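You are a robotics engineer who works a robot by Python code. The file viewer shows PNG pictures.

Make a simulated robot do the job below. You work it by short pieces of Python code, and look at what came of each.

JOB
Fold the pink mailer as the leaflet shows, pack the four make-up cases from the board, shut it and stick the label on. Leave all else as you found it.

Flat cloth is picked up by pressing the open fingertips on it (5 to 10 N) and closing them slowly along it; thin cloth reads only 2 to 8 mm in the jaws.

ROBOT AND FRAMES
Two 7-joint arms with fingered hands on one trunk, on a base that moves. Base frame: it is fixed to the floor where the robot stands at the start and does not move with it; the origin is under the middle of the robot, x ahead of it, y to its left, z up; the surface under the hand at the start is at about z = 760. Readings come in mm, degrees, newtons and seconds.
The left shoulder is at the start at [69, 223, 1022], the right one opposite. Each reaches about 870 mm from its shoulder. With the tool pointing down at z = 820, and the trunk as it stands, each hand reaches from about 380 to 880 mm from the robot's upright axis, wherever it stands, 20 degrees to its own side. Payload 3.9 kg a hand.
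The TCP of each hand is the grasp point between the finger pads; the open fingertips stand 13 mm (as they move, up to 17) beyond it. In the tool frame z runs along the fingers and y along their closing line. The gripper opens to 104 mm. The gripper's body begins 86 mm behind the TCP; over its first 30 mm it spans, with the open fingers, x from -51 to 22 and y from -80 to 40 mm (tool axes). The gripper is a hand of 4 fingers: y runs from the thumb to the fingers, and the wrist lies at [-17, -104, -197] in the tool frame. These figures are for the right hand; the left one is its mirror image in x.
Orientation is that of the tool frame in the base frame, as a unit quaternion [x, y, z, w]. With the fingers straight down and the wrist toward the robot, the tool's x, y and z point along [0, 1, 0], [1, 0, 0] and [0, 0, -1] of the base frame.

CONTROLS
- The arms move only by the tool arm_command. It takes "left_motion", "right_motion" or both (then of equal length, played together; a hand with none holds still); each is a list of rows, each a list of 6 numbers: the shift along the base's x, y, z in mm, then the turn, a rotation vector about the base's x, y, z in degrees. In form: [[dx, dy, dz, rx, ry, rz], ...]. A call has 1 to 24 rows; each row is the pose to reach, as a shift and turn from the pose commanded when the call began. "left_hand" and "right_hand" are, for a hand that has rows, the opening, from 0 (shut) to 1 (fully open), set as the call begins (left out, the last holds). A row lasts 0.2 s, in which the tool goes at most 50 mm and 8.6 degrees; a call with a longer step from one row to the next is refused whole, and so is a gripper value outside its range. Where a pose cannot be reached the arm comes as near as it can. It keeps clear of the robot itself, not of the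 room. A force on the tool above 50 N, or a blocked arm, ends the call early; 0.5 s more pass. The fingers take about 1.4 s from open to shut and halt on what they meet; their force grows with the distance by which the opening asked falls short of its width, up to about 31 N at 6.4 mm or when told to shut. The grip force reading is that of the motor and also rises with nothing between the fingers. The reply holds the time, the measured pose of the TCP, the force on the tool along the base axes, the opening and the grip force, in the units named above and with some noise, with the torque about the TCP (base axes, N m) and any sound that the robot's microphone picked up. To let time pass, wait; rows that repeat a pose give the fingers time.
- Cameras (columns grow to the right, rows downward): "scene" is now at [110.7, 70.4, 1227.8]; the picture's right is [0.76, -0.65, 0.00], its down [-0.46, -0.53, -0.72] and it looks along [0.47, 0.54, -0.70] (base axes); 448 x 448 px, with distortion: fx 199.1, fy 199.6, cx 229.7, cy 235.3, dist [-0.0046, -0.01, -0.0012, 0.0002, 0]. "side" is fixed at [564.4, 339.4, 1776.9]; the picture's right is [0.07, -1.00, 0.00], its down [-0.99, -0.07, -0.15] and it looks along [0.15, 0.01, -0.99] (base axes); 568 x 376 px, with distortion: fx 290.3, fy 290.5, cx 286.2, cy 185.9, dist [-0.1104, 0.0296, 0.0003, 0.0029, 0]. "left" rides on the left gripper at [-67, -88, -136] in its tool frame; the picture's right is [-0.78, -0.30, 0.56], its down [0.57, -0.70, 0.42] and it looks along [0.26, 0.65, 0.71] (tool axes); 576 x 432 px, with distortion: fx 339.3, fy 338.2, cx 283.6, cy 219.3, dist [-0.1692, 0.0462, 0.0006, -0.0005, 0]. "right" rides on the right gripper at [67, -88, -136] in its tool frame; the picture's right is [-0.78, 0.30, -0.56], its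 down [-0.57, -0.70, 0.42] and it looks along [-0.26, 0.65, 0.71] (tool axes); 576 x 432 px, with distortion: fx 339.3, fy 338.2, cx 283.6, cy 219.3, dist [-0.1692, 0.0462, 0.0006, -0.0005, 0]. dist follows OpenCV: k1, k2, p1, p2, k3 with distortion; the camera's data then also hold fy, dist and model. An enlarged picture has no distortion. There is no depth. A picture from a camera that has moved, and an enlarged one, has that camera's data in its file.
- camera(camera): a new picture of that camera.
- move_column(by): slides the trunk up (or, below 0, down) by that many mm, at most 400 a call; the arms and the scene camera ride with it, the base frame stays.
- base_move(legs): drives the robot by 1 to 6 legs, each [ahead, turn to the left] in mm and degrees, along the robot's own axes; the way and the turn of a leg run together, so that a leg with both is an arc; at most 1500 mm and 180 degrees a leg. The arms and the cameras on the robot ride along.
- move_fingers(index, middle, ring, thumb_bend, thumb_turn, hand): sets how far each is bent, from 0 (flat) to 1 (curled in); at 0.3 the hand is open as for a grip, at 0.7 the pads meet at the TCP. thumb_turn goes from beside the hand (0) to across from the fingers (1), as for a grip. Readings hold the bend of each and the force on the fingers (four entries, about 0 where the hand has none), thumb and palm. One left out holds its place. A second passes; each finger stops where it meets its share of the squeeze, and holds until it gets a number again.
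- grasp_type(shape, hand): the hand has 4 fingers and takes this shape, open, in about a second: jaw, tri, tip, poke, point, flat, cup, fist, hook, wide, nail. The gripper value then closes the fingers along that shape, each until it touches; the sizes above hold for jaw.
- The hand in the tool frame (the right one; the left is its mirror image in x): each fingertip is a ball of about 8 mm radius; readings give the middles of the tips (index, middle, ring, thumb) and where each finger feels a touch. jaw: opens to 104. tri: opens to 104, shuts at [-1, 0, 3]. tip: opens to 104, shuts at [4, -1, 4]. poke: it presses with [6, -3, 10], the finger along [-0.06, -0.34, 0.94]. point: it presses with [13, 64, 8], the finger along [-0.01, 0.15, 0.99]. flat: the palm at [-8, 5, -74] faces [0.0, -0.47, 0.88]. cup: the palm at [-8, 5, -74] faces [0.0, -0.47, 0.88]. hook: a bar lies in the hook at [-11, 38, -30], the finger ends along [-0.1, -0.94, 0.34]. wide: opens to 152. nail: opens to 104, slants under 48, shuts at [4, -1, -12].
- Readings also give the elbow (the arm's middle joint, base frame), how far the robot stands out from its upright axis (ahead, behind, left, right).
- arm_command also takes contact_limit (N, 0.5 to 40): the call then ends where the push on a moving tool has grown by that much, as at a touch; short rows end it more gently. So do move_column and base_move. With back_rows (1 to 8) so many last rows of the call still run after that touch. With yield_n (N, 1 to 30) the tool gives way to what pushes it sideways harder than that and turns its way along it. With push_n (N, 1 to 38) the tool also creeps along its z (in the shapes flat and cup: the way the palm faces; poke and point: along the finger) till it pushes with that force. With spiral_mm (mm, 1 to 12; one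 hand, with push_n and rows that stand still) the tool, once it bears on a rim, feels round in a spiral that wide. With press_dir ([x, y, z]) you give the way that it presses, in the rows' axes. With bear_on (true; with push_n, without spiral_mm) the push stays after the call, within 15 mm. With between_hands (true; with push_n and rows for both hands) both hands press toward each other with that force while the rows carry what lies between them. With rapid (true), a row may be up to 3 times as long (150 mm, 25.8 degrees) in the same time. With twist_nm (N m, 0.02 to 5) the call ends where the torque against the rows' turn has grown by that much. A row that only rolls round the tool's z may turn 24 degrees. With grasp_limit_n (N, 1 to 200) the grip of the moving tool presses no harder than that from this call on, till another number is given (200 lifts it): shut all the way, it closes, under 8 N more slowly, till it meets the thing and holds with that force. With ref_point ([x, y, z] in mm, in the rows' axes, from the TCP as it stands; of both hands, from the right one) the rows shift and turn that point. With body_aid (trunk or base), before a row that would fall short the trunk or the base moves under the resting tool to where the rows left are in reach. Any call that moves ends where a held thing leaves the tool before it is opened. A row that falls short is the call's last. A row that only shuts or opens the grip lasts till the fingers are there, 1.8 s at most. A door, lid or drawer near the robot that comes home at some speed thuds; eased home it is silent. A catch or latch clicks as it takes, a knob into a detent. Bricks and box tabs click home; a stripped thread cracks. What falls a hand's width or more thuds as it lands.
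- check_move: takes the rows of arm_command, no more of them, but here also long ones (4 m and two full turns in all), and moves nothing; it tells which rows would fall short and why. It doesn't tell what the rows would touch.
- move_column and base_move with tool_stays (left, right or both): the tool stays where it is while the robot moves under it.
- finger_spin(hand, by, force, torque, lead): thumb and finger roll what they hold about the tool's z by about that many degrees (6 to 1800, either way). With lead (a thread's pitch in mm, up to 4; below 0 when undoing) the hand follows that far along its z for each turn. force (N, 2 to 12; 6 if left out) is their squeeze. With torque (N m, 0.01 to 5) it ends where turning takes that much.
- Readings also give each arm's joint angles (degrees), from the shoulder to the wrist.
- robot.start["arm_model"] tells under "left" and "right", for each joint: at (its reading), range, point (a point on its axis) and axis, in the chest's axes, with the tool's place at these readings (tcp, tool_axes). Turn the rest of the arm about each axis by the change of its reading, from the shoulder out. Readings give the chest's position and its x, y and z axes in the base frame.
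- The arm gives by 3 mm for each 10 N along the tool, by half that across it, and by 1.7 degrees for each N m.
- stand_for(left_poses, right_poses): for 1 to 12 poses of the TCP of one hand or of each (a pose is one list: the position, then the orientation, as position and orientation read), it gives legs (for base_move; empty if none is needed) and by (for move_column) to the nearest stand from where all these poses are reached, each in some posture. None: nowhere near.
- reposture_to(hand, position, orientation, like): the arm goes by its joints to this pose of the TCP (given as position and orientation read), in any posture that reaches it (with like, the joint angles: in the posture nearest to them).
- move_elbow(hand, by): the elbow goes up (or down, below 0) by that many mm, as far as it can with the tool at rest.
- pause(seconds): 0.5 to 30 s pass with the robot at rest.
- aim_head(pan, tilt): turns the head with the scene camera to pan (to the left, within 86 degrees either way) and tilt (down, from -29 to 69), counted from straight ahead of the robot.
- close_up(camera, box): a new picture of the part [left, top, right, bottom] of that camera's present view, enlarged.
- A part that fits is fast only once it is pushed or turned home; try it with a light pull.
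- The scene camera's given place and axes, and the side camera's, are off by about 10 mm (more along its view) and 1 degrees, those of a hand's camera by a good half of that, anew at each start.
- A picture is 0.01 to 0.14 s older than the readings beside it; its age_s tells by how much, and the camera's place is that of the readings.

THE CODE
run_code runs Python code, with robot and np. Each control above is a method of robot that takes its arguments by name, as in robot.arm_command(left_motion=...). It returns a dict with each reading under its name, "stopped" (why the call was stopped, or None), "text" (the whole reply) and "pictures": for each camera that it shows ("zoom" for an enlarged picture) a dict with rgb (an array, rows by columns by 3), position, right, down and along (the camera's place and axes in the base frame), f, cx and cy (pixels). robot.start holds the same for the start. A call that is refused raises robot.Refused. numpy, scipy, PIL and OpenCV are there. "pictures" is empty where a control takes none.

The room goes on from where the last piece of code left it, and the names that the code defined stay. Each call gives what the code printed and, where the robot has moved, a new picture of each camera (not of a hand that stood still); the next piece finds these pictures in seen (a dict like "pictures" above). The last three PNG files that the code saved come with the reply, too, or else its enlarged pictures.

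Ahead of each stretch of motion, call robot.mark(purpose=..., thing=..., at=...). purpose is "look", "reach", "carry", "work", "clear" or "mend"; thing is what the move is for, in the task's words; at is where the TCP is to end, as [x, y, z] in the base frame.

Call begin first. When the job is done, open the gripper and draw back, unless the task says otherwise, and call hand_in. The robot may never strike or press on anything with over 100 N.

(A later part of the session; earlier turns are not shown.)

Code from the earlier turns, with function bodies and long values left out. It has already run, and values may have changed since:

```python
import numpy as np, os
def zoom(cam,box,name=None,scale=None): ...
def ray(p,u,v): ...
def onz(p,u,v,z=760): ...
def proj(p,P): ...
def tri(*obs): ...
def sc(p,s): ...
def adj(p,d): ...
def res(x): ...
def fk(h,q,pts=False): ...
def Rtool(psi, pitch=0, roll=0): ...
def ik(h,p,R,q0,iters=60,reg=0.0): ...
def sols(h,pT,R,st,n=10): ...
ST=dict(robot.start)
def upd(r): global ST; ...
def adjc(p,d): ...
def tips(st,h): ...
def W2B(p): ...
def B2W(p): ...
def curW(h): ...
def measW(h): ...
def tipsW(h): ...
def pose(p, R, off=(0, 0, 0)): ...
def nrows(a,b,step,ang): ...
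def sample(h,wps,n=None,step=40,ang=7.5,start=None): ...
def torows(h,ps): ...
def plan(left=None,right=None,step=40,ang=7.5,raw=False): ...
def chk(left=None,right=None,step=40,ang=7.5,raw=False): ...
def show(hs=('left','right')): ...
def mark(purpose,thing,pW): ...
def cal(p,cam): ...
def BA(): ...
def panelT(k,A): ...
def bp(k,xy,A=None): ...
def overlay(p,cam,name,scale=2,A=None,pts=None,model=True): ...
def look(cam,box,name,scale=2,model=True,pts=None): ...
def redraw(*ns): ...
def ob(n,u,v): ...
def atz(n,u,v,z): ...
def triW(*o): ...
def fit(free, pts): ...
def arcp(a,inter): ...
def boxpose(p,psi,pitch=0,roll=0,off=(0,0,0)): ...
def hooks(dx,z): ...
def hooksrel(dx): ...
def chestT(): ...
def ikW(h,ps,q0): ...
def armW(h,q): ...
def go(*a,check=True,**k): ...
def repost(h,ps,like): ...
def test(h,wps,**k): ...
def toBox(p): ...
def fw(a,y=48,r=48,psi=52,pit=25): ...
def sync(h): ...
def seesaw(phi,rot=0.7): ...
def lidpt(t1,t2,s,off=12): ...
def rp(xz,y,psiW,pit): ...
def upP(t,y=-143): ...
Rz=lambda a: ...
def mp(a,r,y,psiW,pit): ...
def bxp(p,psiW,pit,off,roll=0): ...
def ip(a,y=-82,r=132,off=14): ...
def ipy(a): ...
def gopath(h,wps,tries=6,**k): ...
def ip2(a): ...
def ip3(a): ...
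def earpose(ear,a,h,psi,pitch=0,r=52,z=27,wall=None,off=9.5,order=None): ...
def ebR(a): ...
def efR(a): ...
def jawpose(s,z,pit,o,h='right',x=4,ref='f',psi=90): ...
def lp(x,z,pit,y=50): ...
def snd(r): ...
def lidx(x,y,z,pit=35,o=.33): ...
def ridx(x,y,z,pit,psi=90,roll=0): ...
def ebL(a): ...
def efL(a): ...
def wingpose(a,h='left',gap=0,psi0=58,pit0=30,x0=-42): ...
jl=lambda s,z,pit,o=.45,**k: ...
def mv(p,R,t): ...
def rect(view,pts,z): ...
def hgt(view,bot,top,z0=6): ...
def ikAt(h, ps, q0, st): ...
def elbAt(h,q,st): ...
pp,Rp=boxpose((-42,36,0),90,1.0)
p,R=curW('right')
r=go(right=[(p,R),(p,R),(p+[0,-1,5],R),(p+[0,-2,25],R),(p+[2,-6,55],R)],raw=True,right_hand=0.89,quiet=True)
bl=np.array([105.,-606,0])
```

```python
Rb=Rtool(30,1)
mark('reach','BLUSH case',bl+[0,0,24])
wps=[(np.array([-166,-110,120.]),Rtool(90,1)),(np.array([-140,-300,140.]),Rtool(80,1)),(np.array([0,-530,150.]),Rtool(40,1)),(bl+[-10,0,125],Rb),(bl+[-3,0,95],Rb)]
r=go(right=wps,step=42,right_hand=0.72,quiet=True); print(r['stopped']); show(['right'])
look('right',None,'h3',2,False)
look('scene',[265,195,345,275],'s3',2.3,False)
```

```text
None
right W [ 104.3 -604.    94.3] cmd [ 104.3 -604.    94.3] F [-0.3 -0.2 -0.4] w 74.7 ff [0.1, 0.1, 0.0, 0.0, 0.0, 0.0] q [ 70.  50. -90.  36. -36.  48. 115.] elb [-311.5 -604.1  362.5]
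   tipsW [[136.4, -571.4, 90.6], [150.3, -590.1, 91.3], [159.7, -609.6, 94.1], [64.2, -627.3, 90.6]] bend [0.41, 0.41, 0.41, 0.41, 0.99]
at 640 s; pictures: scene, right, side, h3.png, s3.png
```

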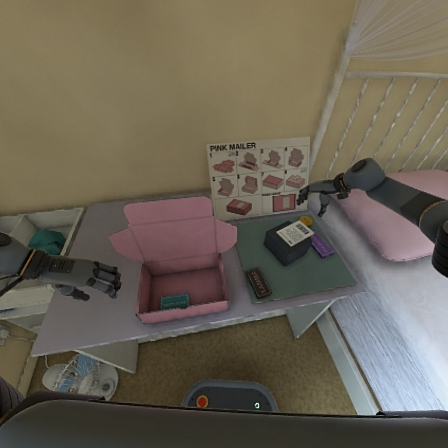

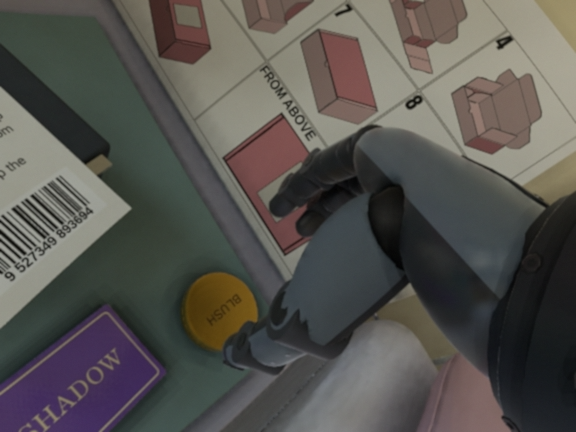

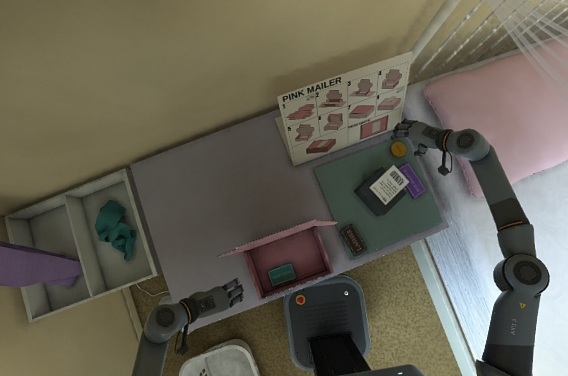

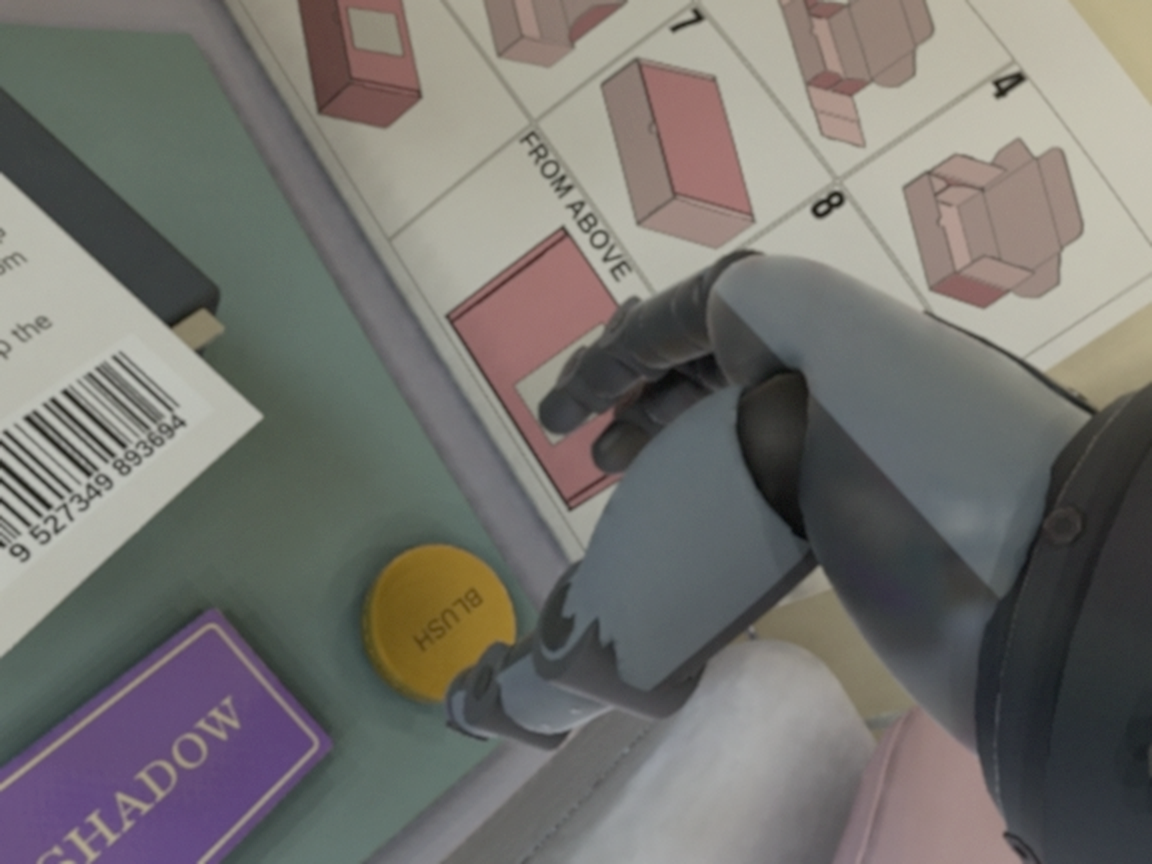

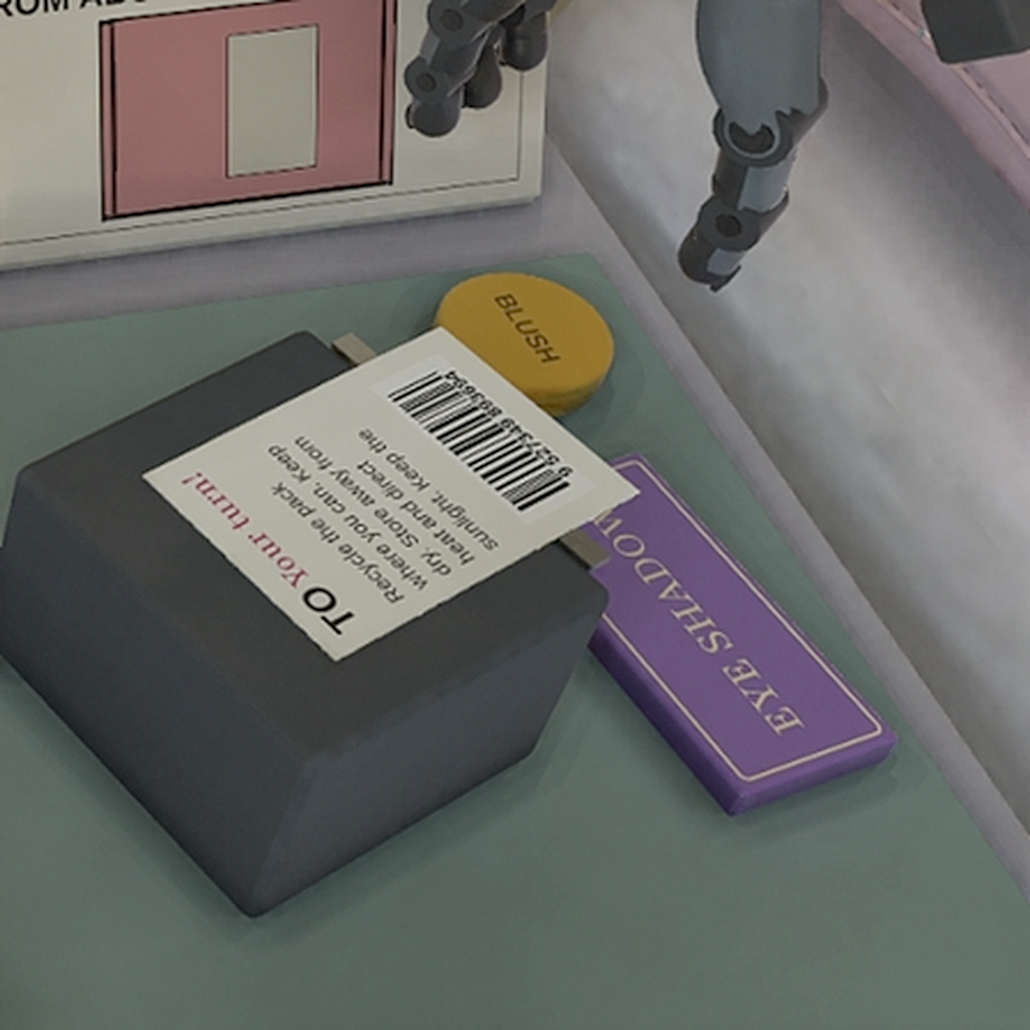

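```python
print('blush text',triW(('d2',767,194),('s3',527,329),('h3',447,619)))
print('blush',[atz('h3',u,v,25).round(1).tolist() for u,v in [(443,545),(516,622),(372,618),(441,695)]])
print('label far',triW(('d2',712,346),('s3',441,326),('h3',263,415)), atz('h3',263,415,83))
print('eye far R',triW(('d2',853,321),('h3',333,746)),atz('h3',333,746,18),atz('h3',217,608,18))
print('peel',triW(('d2',636,367),('s3',350,332),('h3',226,328)))
```

```text
blush text (array([ 105.8, -609. ,   20.7]), array([0.2, 0.4, 0.5]))
blush [[116.7, -585.7, 25.0], [126.4, -623.4, 25.0], [79.3, -595.6, 25.0], [86.3, -629.0, 25.0]]
label far (array([  55.1, -540.3,   82.7]), array([0.1, 0.1, 0.1])) [  54.8 -540.4   83. ]
eye far R (array([  51.3, -624. ,   13.3]), array([0.1, 0.1])) [  49.9 -623.5   18. ] [  39.9 -569.4   18. ]
peel (array([  57.4, -513.3,   81.9]), array([0.3, 0.3, 0.2]))
at 640 s; pictures: none, as the robot has not moved
```

```python
bl=np.array([105.5,-608.,0])
r=go(right=[(bl+[0,0,60],Rb),(bl+[0,0,27],Rb)],step=25,quiet=True); print(r['stopped'])
r=go(right=[(bl+[0,0,z],Rb) for z in (24.5,22.5)],raw=True,contact_limit=2.5,quiet=True); print(r['stopped']); show(['right'])
p,R=curW('right')
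r=go(right=[(p,R)]*7,raw=True,right_hand=0.36,grasp_limit_n=14,quiet=True); print(r['stopped']); show(['right']); print(r['right_fingertips'],r['right_finger_force'])
look('right',[130,150,400,420],'a',1.6,False)
```

```text
None
None
right W [ 107.6 -608.4   23.5] cmd [ 107.6 -608.4   23.5] F [-0.8 -0.9 -0.3] w 74.7 ff [0.0, 0.0, 0.0, 0.1, 0.1, 0.0] q [ 64.  37. -89.  17. -30.  49. 104.] elb [-288.3 -558.9  306.4]
   tipsW [[140.0, -576.1, 19.6], [153.7, -594.9, 20.4], [163.0, -614.4, 23.3], [67.4, -631.4, 20.0]] bend [0.41, 0.41, 0.41, 0.41, 0.99]
>> ['left_mean force: [-0.14, -0.23, -0.07]', 'right_mean force: [0.08, 0.05, 0.09]', 'right_touch: [[8.2, 25.2, 4.2], [-10.1, 25.2, 5.0], -, [0.2, -27.0, 3.3]]']
None
right W [ 107.5 -608.9   23.6] cmd [ 107.6 -608.4   23.5] F [ 0.8 -0.  -1.2] w 45.0 ff [7.5, 5.5, 0.2, 0.1, 12.9, 0.1] q [ 64.  37. -89.  17. -30.  49. 104.] elb [-288.7 -564.3  309.3]
   tipsW [[128.1, -585.9, 20.0], [138.5, -604.0, 19.5], [143.9, -625.0, 24.0], [79.8, -625.9, 20.4]] bend [0.53, 0.52, 0.58, 0.54, 1.0]
[[9.8, 29.2, 4.0], [-11.1, 29.3, 4.6], [-32.0, 23.6, 0.1], [-1.0, -32.5, 2.7]] 13.5
at 644 s; pictures: scene, right, side, a.png
```

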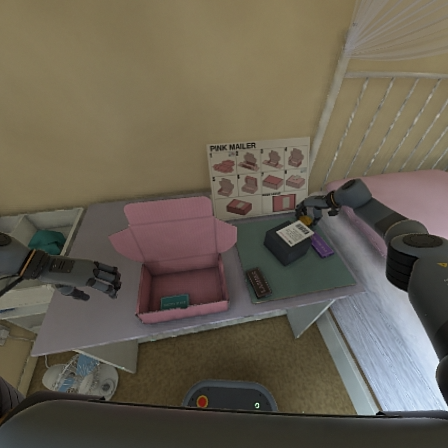

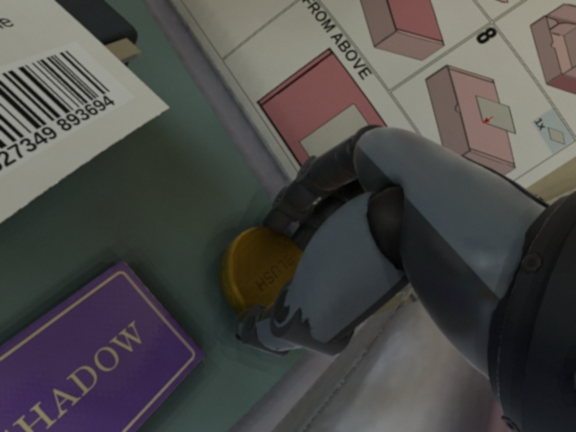

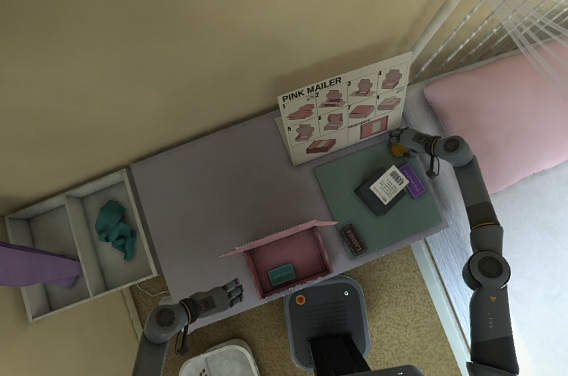

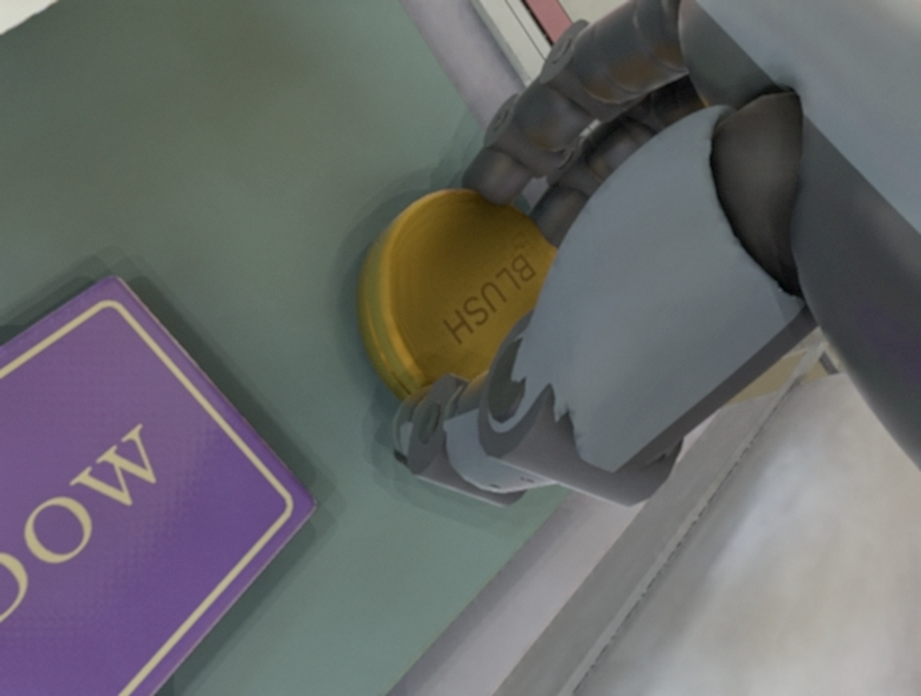

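```python
look('right',[400,30,576,200],'c',1.6,False)
p,R=curW('right')
pp,Rp=boxpose((-35,-54,0),65,1.0)
mark('carry','BLUSH case',pp+[0,0,18])
r=go(right=[(p+[0,0,8],R),(p+[0,0,22],R),(p+[-2,0,45],R)],raw=True,quiet=True); print(r['stopped'],r['right_gripper_width'],r['right_finger forces'])
if not r['stopped'] and r['right_gripper_width']>42:
    r=go(right=[(p+[-6,0,100],R),(p+[-35,20,122],Rtool(35,1)),(np.array([-130,-380,135.]),Rtool(58,1)),(pp+[0,-25,118],Rp),(pp+[0,0,100],Rp)],step=38,quiet=True); print(r['stopped'])
show(['right'])
look('scene',[120,215,250,335],'b',2,True)
```

```text
>> ['right_touch: [[8.3, 24.9, 4.6], [-10.5, 25.0, 5.4], -, [0.2, -27.1, 3.5]]']
None 44.8 [7.8, 5.1, 0.0, 0.0, 12.8, 0.0]
>> ['right_touch: [[8.0, 24.6, 3.6], [-10.1, 25.8, 5.0], -, [-0.1, -27.1, 3.6]]']
None
right W [-159.6 -161.6   99.9] cmd [-158.5 -161.8  100. ] F [ 0.   0.1 -0.1] w 44.8 ff [7.5, 5.5, 0.0, 0.1, 12.8, 0.1] q [ 113.   37. -124.  110.  -62.    5.  170.] elb [-268.  -502.1  530.5]
   tipsW [[-156.3, -130.9, 96.4], [-137.2, -139.6, 95.7], [-120.6, -153.5, 100.1], [-172.6, -190.7, 96.3]] bend [0.53, 0.53, 0.58, 0.54, 1.0]
at 649 s; pictures: scene, right, side, c.png, b.png
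```

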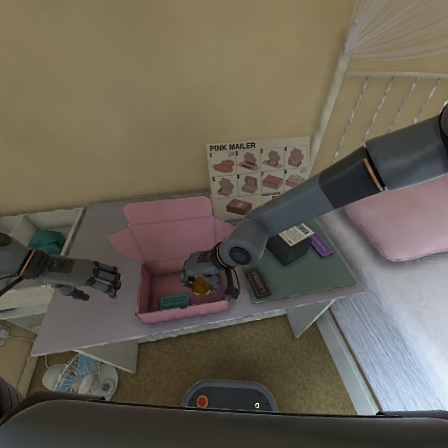

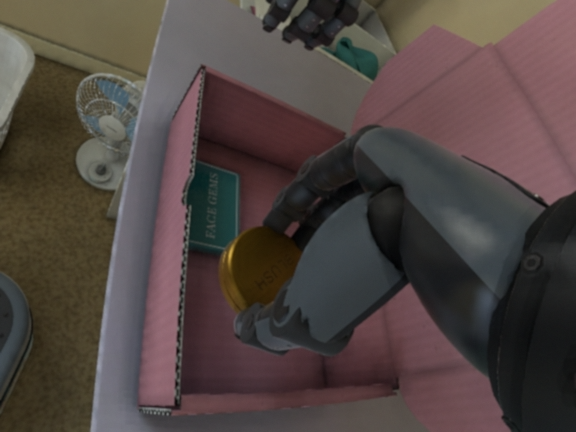

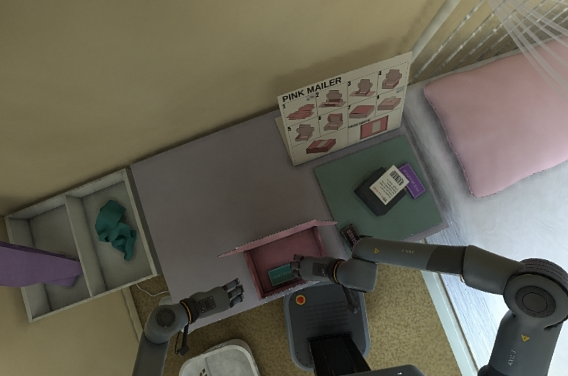

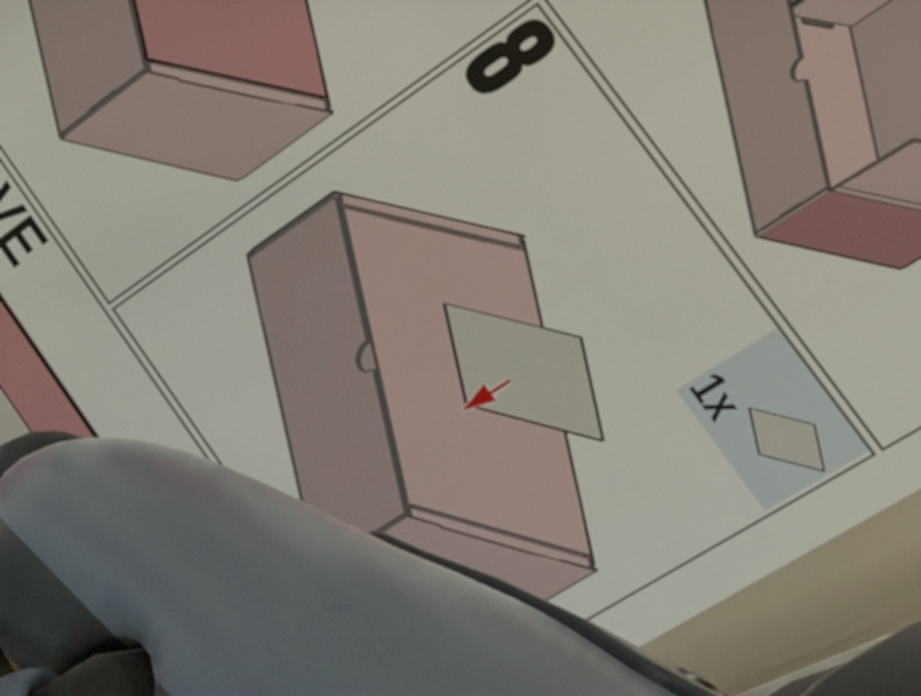

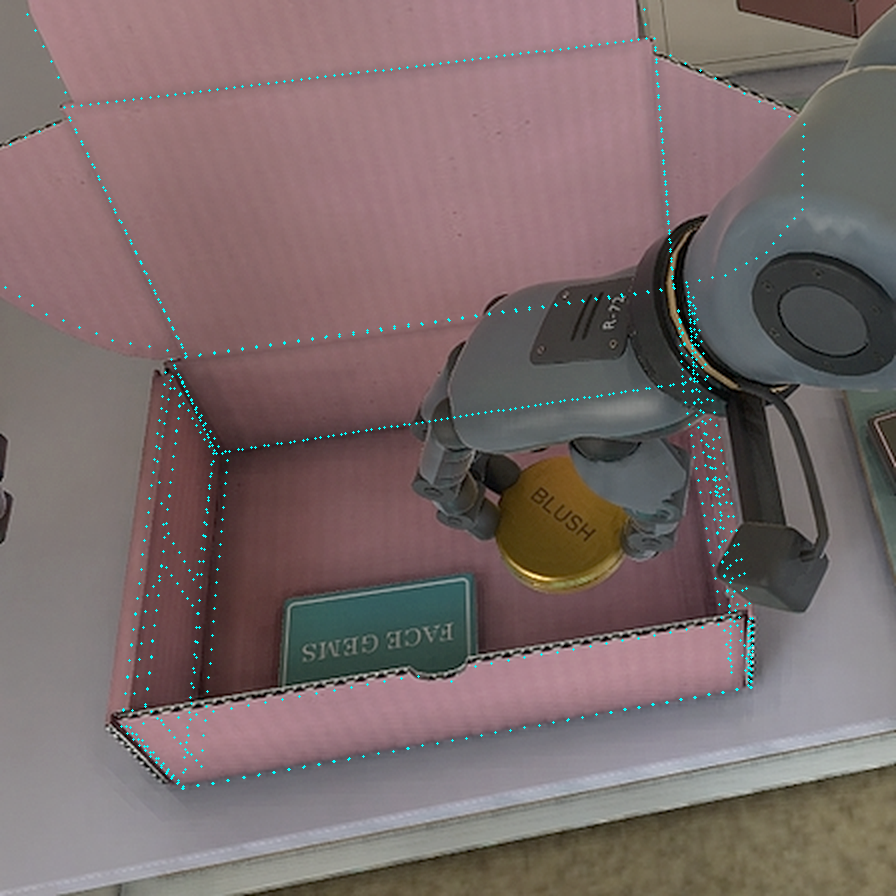

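```python
pp,Rp=boxpose((-35,-52,0),76,1.0)
r=go(right=[(pp+[0,0,62],Rp),(pp+[0,0,26],Rp)],step=25,quiet=True); print(r['stopped'])
r=go(right=[(pp+[0,0,z],Rp) for z in (22,19,16,13)],raw=True,contact_limit=2.5,quiet=True); print(r['stopped']); show(['right'])
p,R=curW('right')
mark('clear','BLUSH case',p+[0,0,90])
r=go(right=[(p,R),(p,R),(p,R),(p+[0,0,6],R),(p+[1,2,28],R),(p+[2,3,58],R)],raw=True,right_hand=0.58,quiet=True); print(r['stopped']); show(['right'])
look('scene',[120,215,250,335],'b',2,True)
```

```text
>> ['right_touch: [[8.1, 25.2, 4.1], [-10.3, 25.3, 5.0], -, [0.1, -25.6, 3.3]]']
None
>> ['right_touch: [[7.4, 25.1, 3.8], [-10.0, 24.9, 4.1], -, [-0.1, -26.9, 2.7]]']
STOPPED stopped in row 4 (right hand): the force on the tool changed by as much as was asked; the commanded pose now lies on the row's line, as far along as the tool got
stopped in row 4 (right hand): the force on the tool changed by as much as was asked; the commanded pose now lies on the row's line, as far along as the tool got
right W [-157.8 -159.7   18. ] cmd [-157.8 -159.7   18. ] F [-0.2 -0.8  0.1] w 44.6 ff [7.8, 5.3, 0.0, 0.0, 12.7, 0.0] q [  89.   36. -114.   99.  -64.   12.  146.] elb [-252.7 -533.   414.4]
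   tipsW [[-159.3, -128.8, 14.3], [-140.0, -133.7, 14.0], [-121.1, -144.3, 18.4], [-166.3, -191.3, 14.5]] bend [0.53, 0.53, 0.58, 0.54, 1.0]
None
right W [-156.7 -157.2   76.6] cmd [-155.8 -156.7   76. ] F [ 0.4  0.8 -0.2] w 58.6 ff [0.1, 0.0, 0.0, 0.0, 0.1, 0.0] q [  96.   40. -113.  104.  -61.   16.  148.] elb [-262.7 -536.4  458. ]
   tipsW [[-157.5, -118.3, 73.3], [-137.6, -123.2, 73.6], [-115.4, -128.3, 77.2], [-166.0, -195.4, 72.8]] bend [0.47, 0.47, 0.47, 0.48, 0.99]
at 654 s; pictures: scene, right, side, b.png
```

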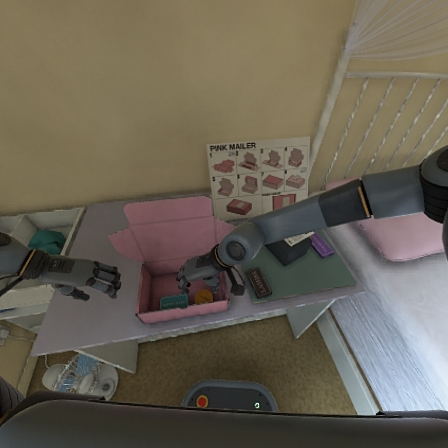

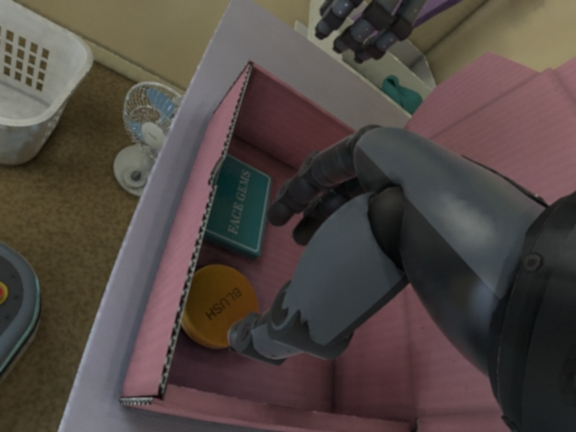

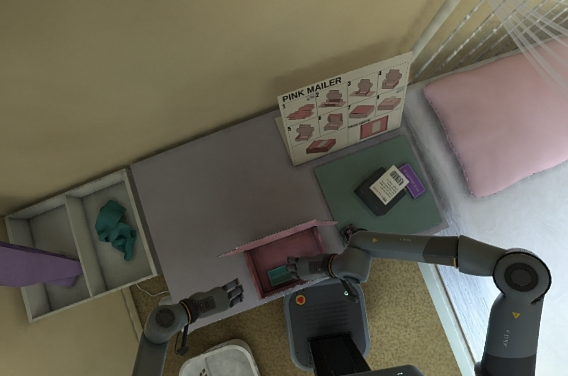

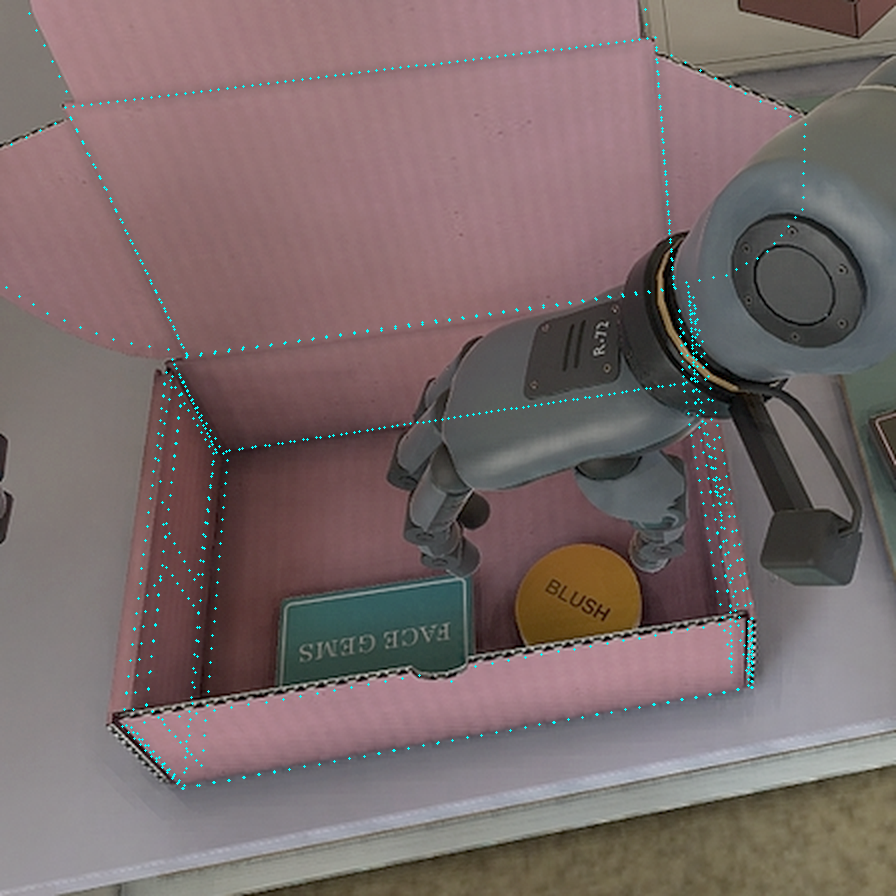

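```python
ey=np.array([-13.1,-607.9,0]); Re=Rtool(10.6,1)
mark('reach','EYE SHADOW case',ey+[0,0,10])
wps=[(np.array([-156,-185,120.]),Rtool(76,1)),(np.array([-120,-380,135.]),Rtool(58,1)),(np.array([-40,-570,135.]),Rtool(22,1)),(ey+[0,-6,112],Re),(ey+[0,-3,90],Re)]
print(test('right',wps+[(ey+[0,0,8],Re)]))
r=go(right=wps,step=42,right_hand=1.0,quiet=True); print(r['stopped'])
r=upd(robot.grasp_type(shape='wide',hand='right')); show(['right']); print(r['right_fingertips'])
look('right',None,'h4',2,False)
look('scene',[265,195,345,275],'s4',2.3,False)
```

```text
every row is in reach
None
right W [ -13.7 -611.1   89.2] cmd [ -13.1 -610.9   90. ] F [ 0.5 -0.2  0.3] w 151.0 ff [0.0, 0.1, 0.0, 0.0, 0.1, 0.0] q [  84.   80. -114.   84.  -49.   19.  150.] elb [-412.6 -672.8  457. ]
   tipsW [[63.8, -580.9, 104.7], [69.4, -606.1, 104.1], [71.1, -632.2, 103.8], [-96.2, -627.0, 102.1]] bend [0.15, 0.16, 0.16, 0.0, 0.96]
[[14.8, 82.1, -14.5], [-11.0, 82.8, -13.7], [-37.0, 79.4, -13.4], [0.1, -83.8, -14.0]]
at 658 s; pictures: scene, right, side, h4.png, s4.png
```

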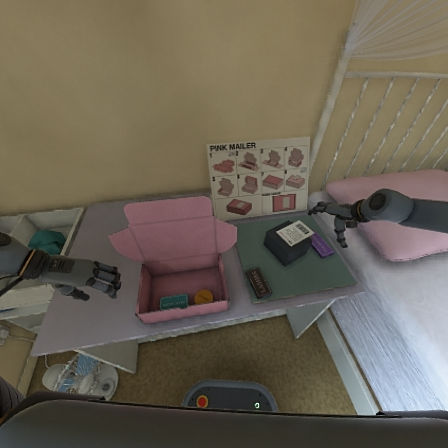

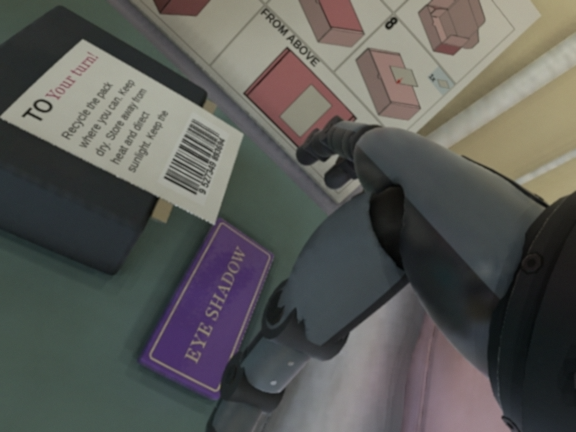

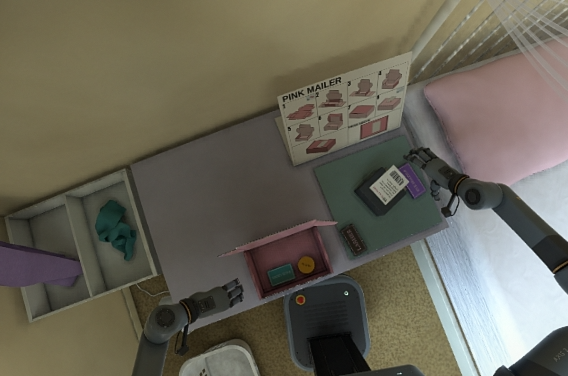

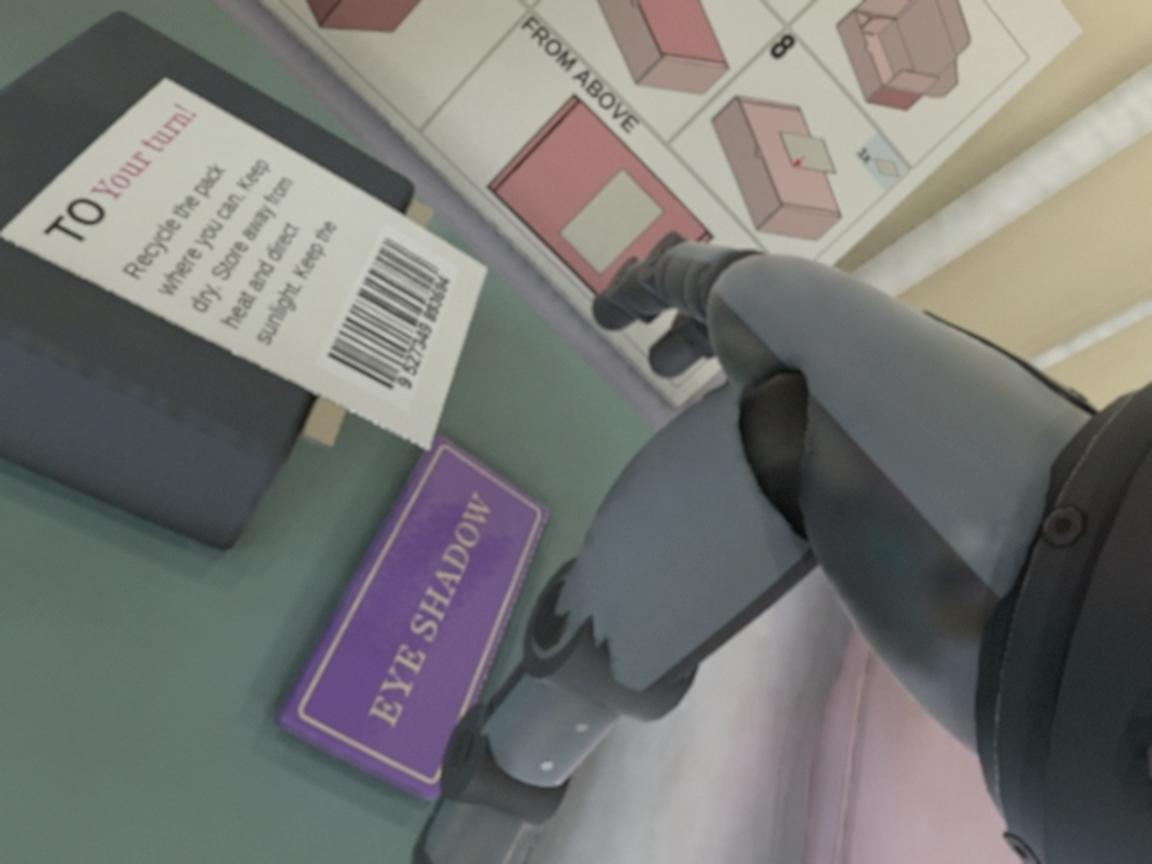

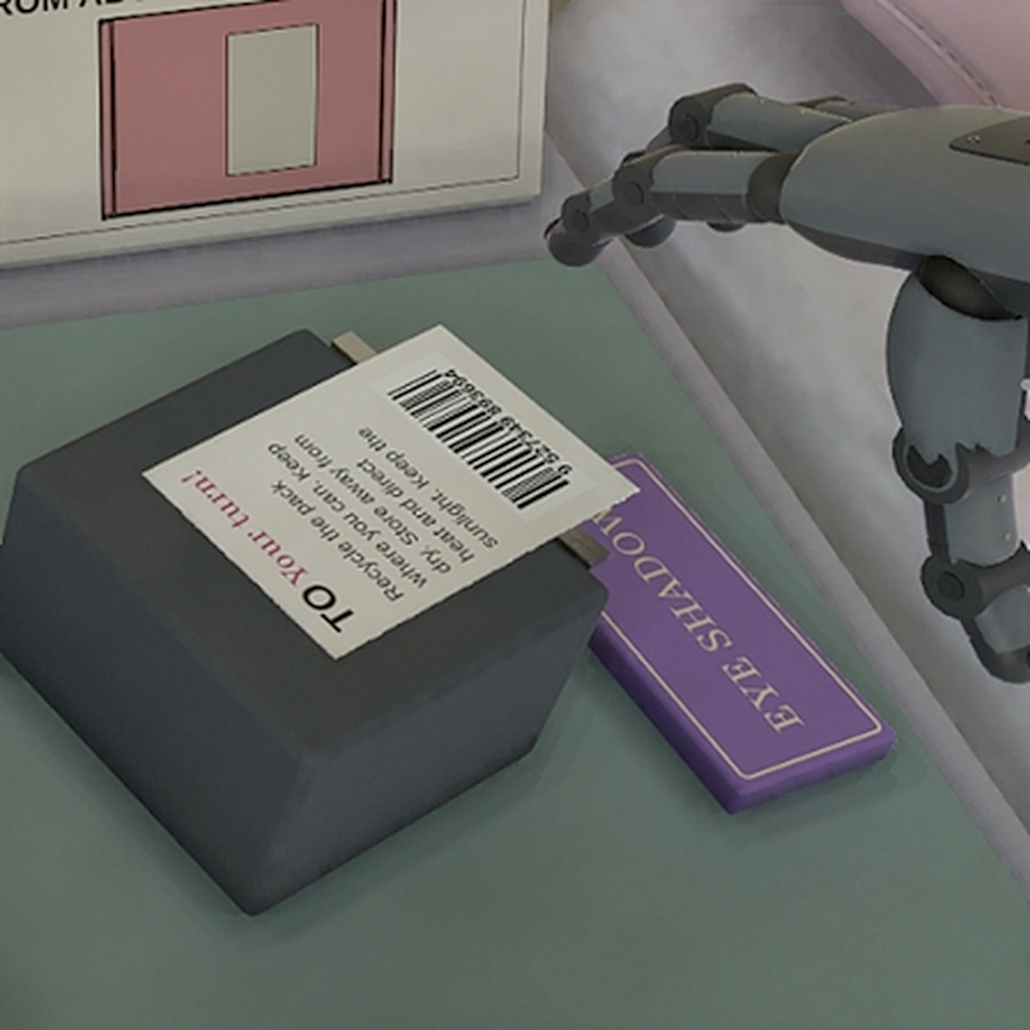

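```python
LB=[triW(('d2',477,562),('s4',141,474),('h4',166,78)),triW(('d2',634,731),('s4',335,660),('h4',-1,236)),triW(('d2',868,508),('s4',640,489),('h4',428,450)),triW(('d2',712,346),('s4',439,324),('h4',489,267))]
print(LB)
E=np.array([atz('h4',u,v,18) for u,v in [(283,712),(440,436),(549,510),(436,792)]]);print(E.round(1),E.mean(0))
r=go(right=[(ey+[0,-2,55],Re),(ey+[0,0,24],Re)],step=20,right_hand=0.86,quiet=True); print(r['stopped']); show(['right']); print(r['right_fingertips'])
look('scene',[265,195,345,275],'b',2,False)
```

```text
[(array([  12.8, -434.8,   84.3]), array([0.5, 1.1, 1.1])), (array([ -58. , -463.6,   84. ]), array([0.7, 0.8, 1.3])), (array([ -14.8, -568.8,   83.4]), array([0.3, 0.6, 0.8])), (array([  55.4, -539.9,   84. ]), array([0.4, 1.1, 1.4]))]
[[ -72.9 -592.    18. ]
 [  42.2 -569.3   18. ]
 [  53.7 -622.8   18. ]
 [ -62.2 -645.7   18. ]] [  -9.8 -607.5   18. ]
None
right W [ -14.3 -609.6   23.1] cmd [ -14.3 -609.6   23.1] F [-0.9  0.1  0.9] w 132.6 ff [0.1, 0.0, 0.0, 0.0, 0.0, 0.1] q [  73.   74. -110.   79.  -44.   13.  143.] elb [-396.8 -671.6  412.6]
   tipsW [[52.3, -581.9, 29.0], [57.3, -606.5, 28.3], [63.7, -631.1, 32.3], [-84.3, -623.5, 26.4]] bend [0.24, 0.24, 0.21, 0.05, 0.97]
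[[14.4, 70.7, -4.9], [-10.7, 70.9, -4.2], [-36.0, 72.6, -8.1], [-0.3, -71.3, -4.3]]
at 659 s; pictures: scene, right, side, b.png
```

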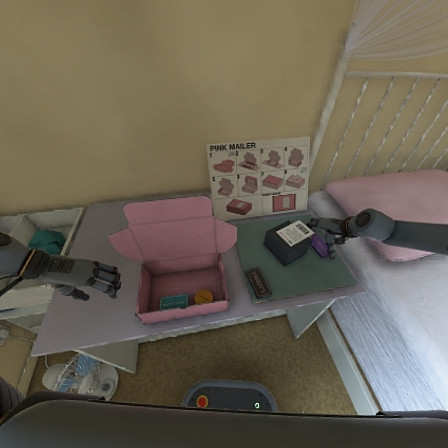

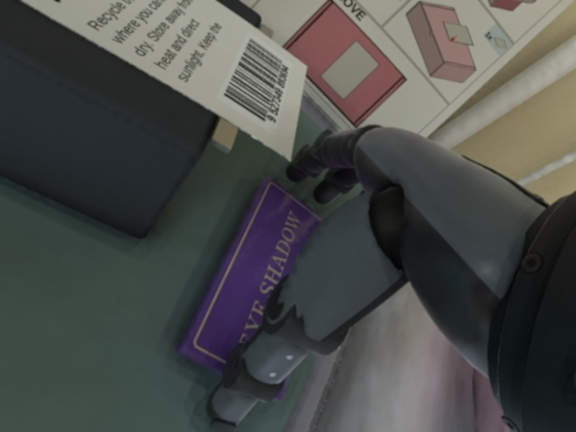

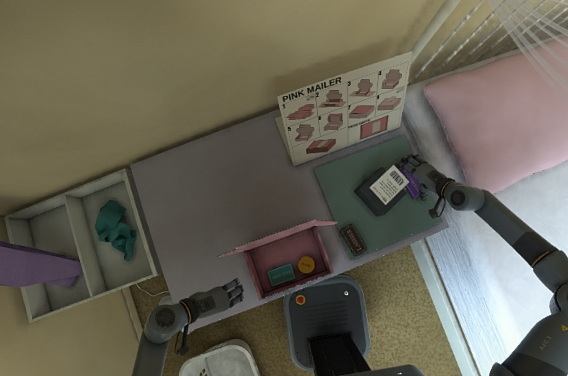

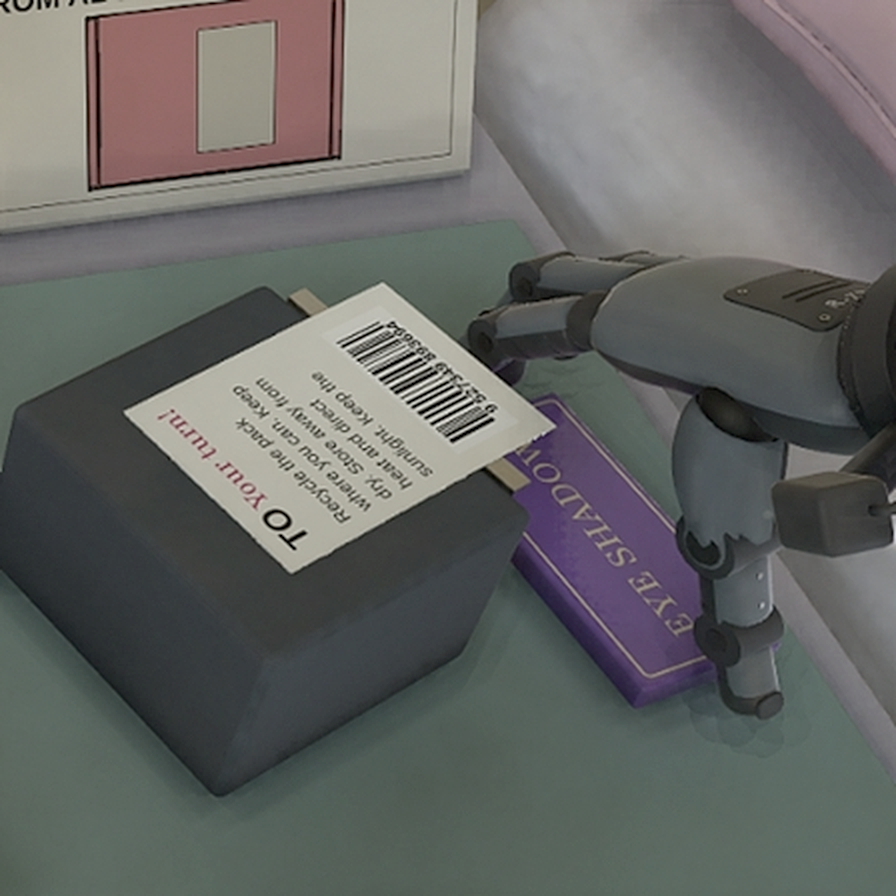

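```python
ey=np.array([-11.,-607.5,0]); Re=Rtool(10.8,0.3)
r=go(right=[(ey+[0,0,z],Re) for z in (23,20,17,15)],raw=True,contact_limit=2.5,right_hand=0.9,quiet=True); print(r['stopped']); show(['right'])
p,R=curW('right')
r=go(right=[(p,R)]*7,raw=True,right_hand=0.68,grasp_limit_n=14,quiet=True); print(r['stopped']); show(['right']); print(r['right_fingertips'],r['right_finger_force'])
look('right',[130,110,400,432],'a',1.6,False)
look('scene',[290,215,345,270],'b',2,False)
```

```text
None
right W [ -10.8 -606.2   14.8] cmd [ -11.  -607.5   15. ] F [-0.3 -0.1 -0.3] w 137.3 ff [0.0, 0.1, 0.1, 0.0, 0.1, 0.1] q [  73.   72. -111.   78.  -44.   13.  144.] elb [-391.5 -666.2  407.4]
   tipsW [[61.2, -578.9, 23.7], [66.0, -602.9, 22.4], [70.4, -627.9, 26.7], [-86.3, -619.4, 22.2]] bend [0.21, 0.21, 0.19, 0.0, 0.97]
>> ['left_mean force: [-0.1, -0.14, -0.23]', 'right_mean force: [0.79, 0.39, 3.02]', 'right_touch: [[13.2, 57.3, -0.5], [-10.4, 58.4, 2.5], [-27.9, 56.1, -0.7], [-0.4, -60.7, -3.3]]']
None
right W [ -10.4 -605.    19.9] cmd [ -11.  -607.5   15. ] F [-0.5  0.2  7.3] w 108.4 ff [15.9, 8.6, 1.5, 0.0, 23.0, 0.0] q [  72.   73. -110.   78.  -44.   12.  143.] elb [-392.4 -668.6  410.1]
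   tipsW [[50.4, -580.4, 20.8], [54.2, -604.0, 18.4], [48.9, -628.5, 21.4], [-75.7, -616.9, 19.9]] bend [0.25, 0.27, 0.34, 0.17, 0.97]
[[13.2, 64.2, 0.4], [-10.7, 63.7, 2.8], [-33.8, 54.1, -0.4], [0.2, -66.4, -1.4]] 14.0
at 663 s; pictures: scene, right, side, a.png, b.png
```

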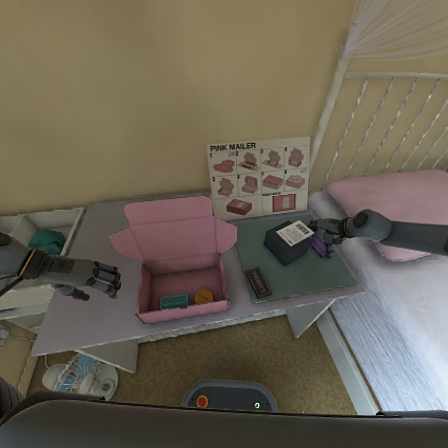

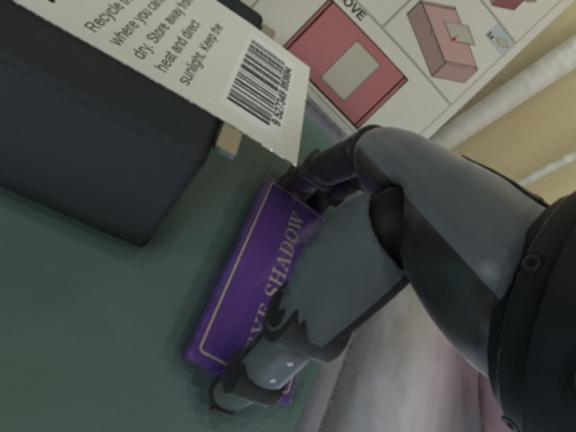

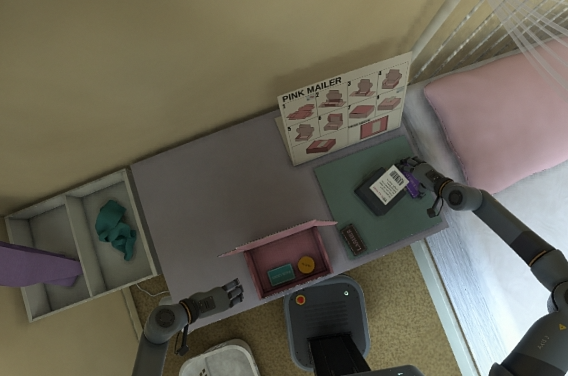

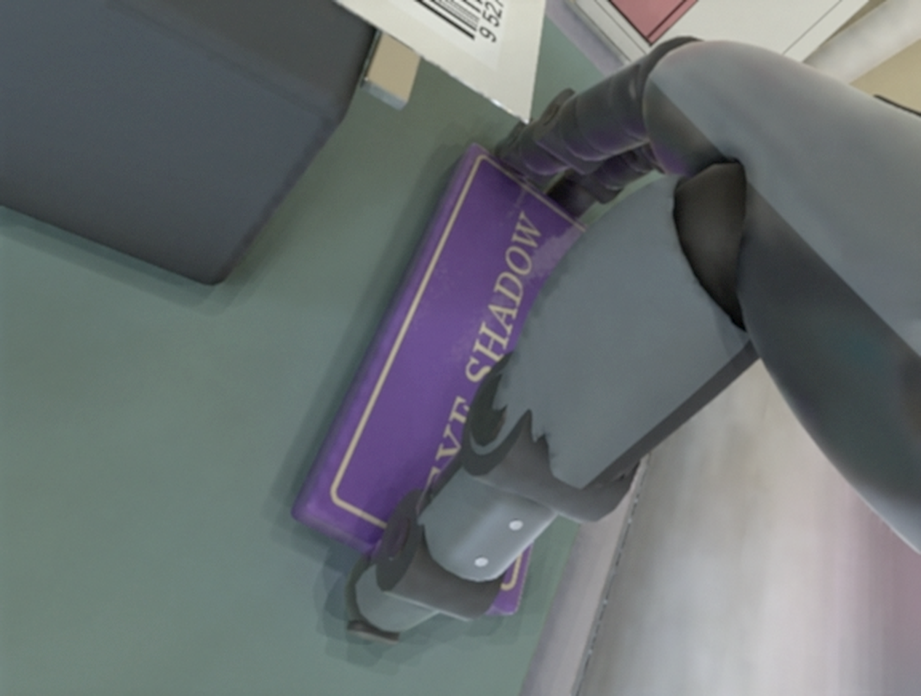

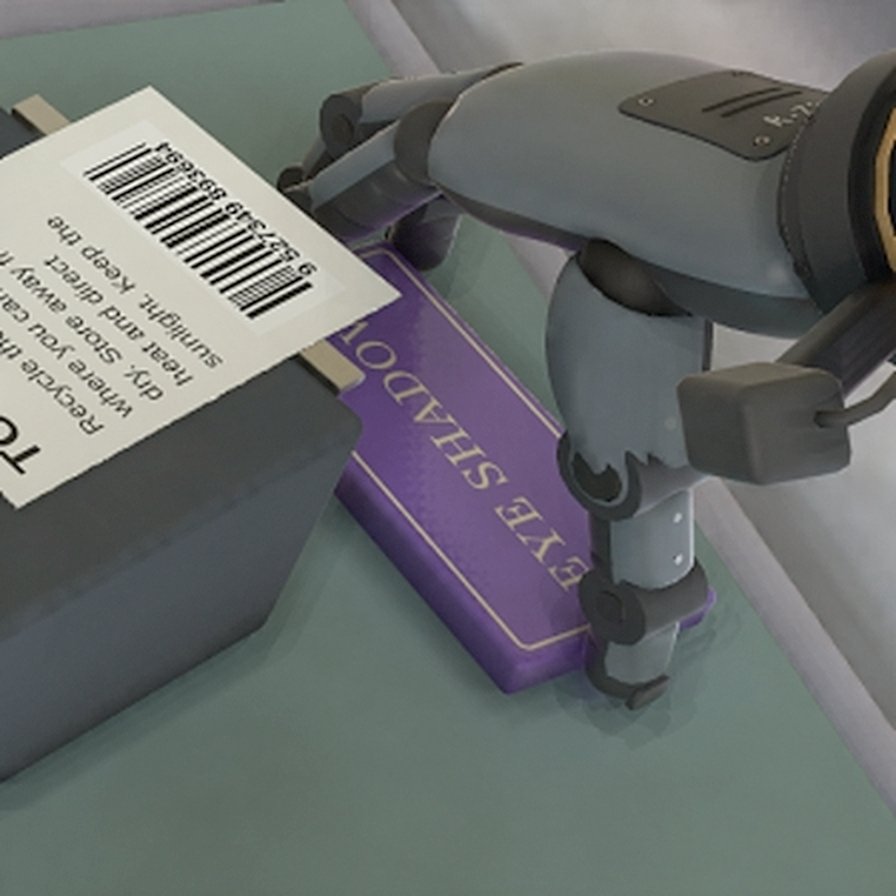

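```python
p,R=curW('right')
pp,Rp=boxpose((22,2,0),90,0.3)
mark('carry','EYE SHADOW case',pp+[0,0,14])
r=go(right=[(p+[0,0,6],R),(p+[0,-2,14],R),(p+[0,-5,24],R),(p+[0,-8,34],R)],raw=True,quiet=True); print(r['stopped'],r['right_gripper_width'],r['right_finger forces'],r['right_fingertips'])
look('scene',[290,215,345,270],'b',2,False)
```

```text
>> ['right_touch: [[12.3, 58.4, 1.2], [-11.4, 59.0, 2.6], [-28.4, 55.1, 0.8], [0.3, -61.0, -2.7]]']
None 109.3 [15.1, 8.5, 1.3, 0.0, 25.5, 0.0] [[13.1, 63.5, 1.5], [-11.1, 65.3, 3.4], [-33.8, 54.1, -0.4], [0.2, -66.4, -1.4]]
at 664 s; pictures: scene, right, side, b.png
```

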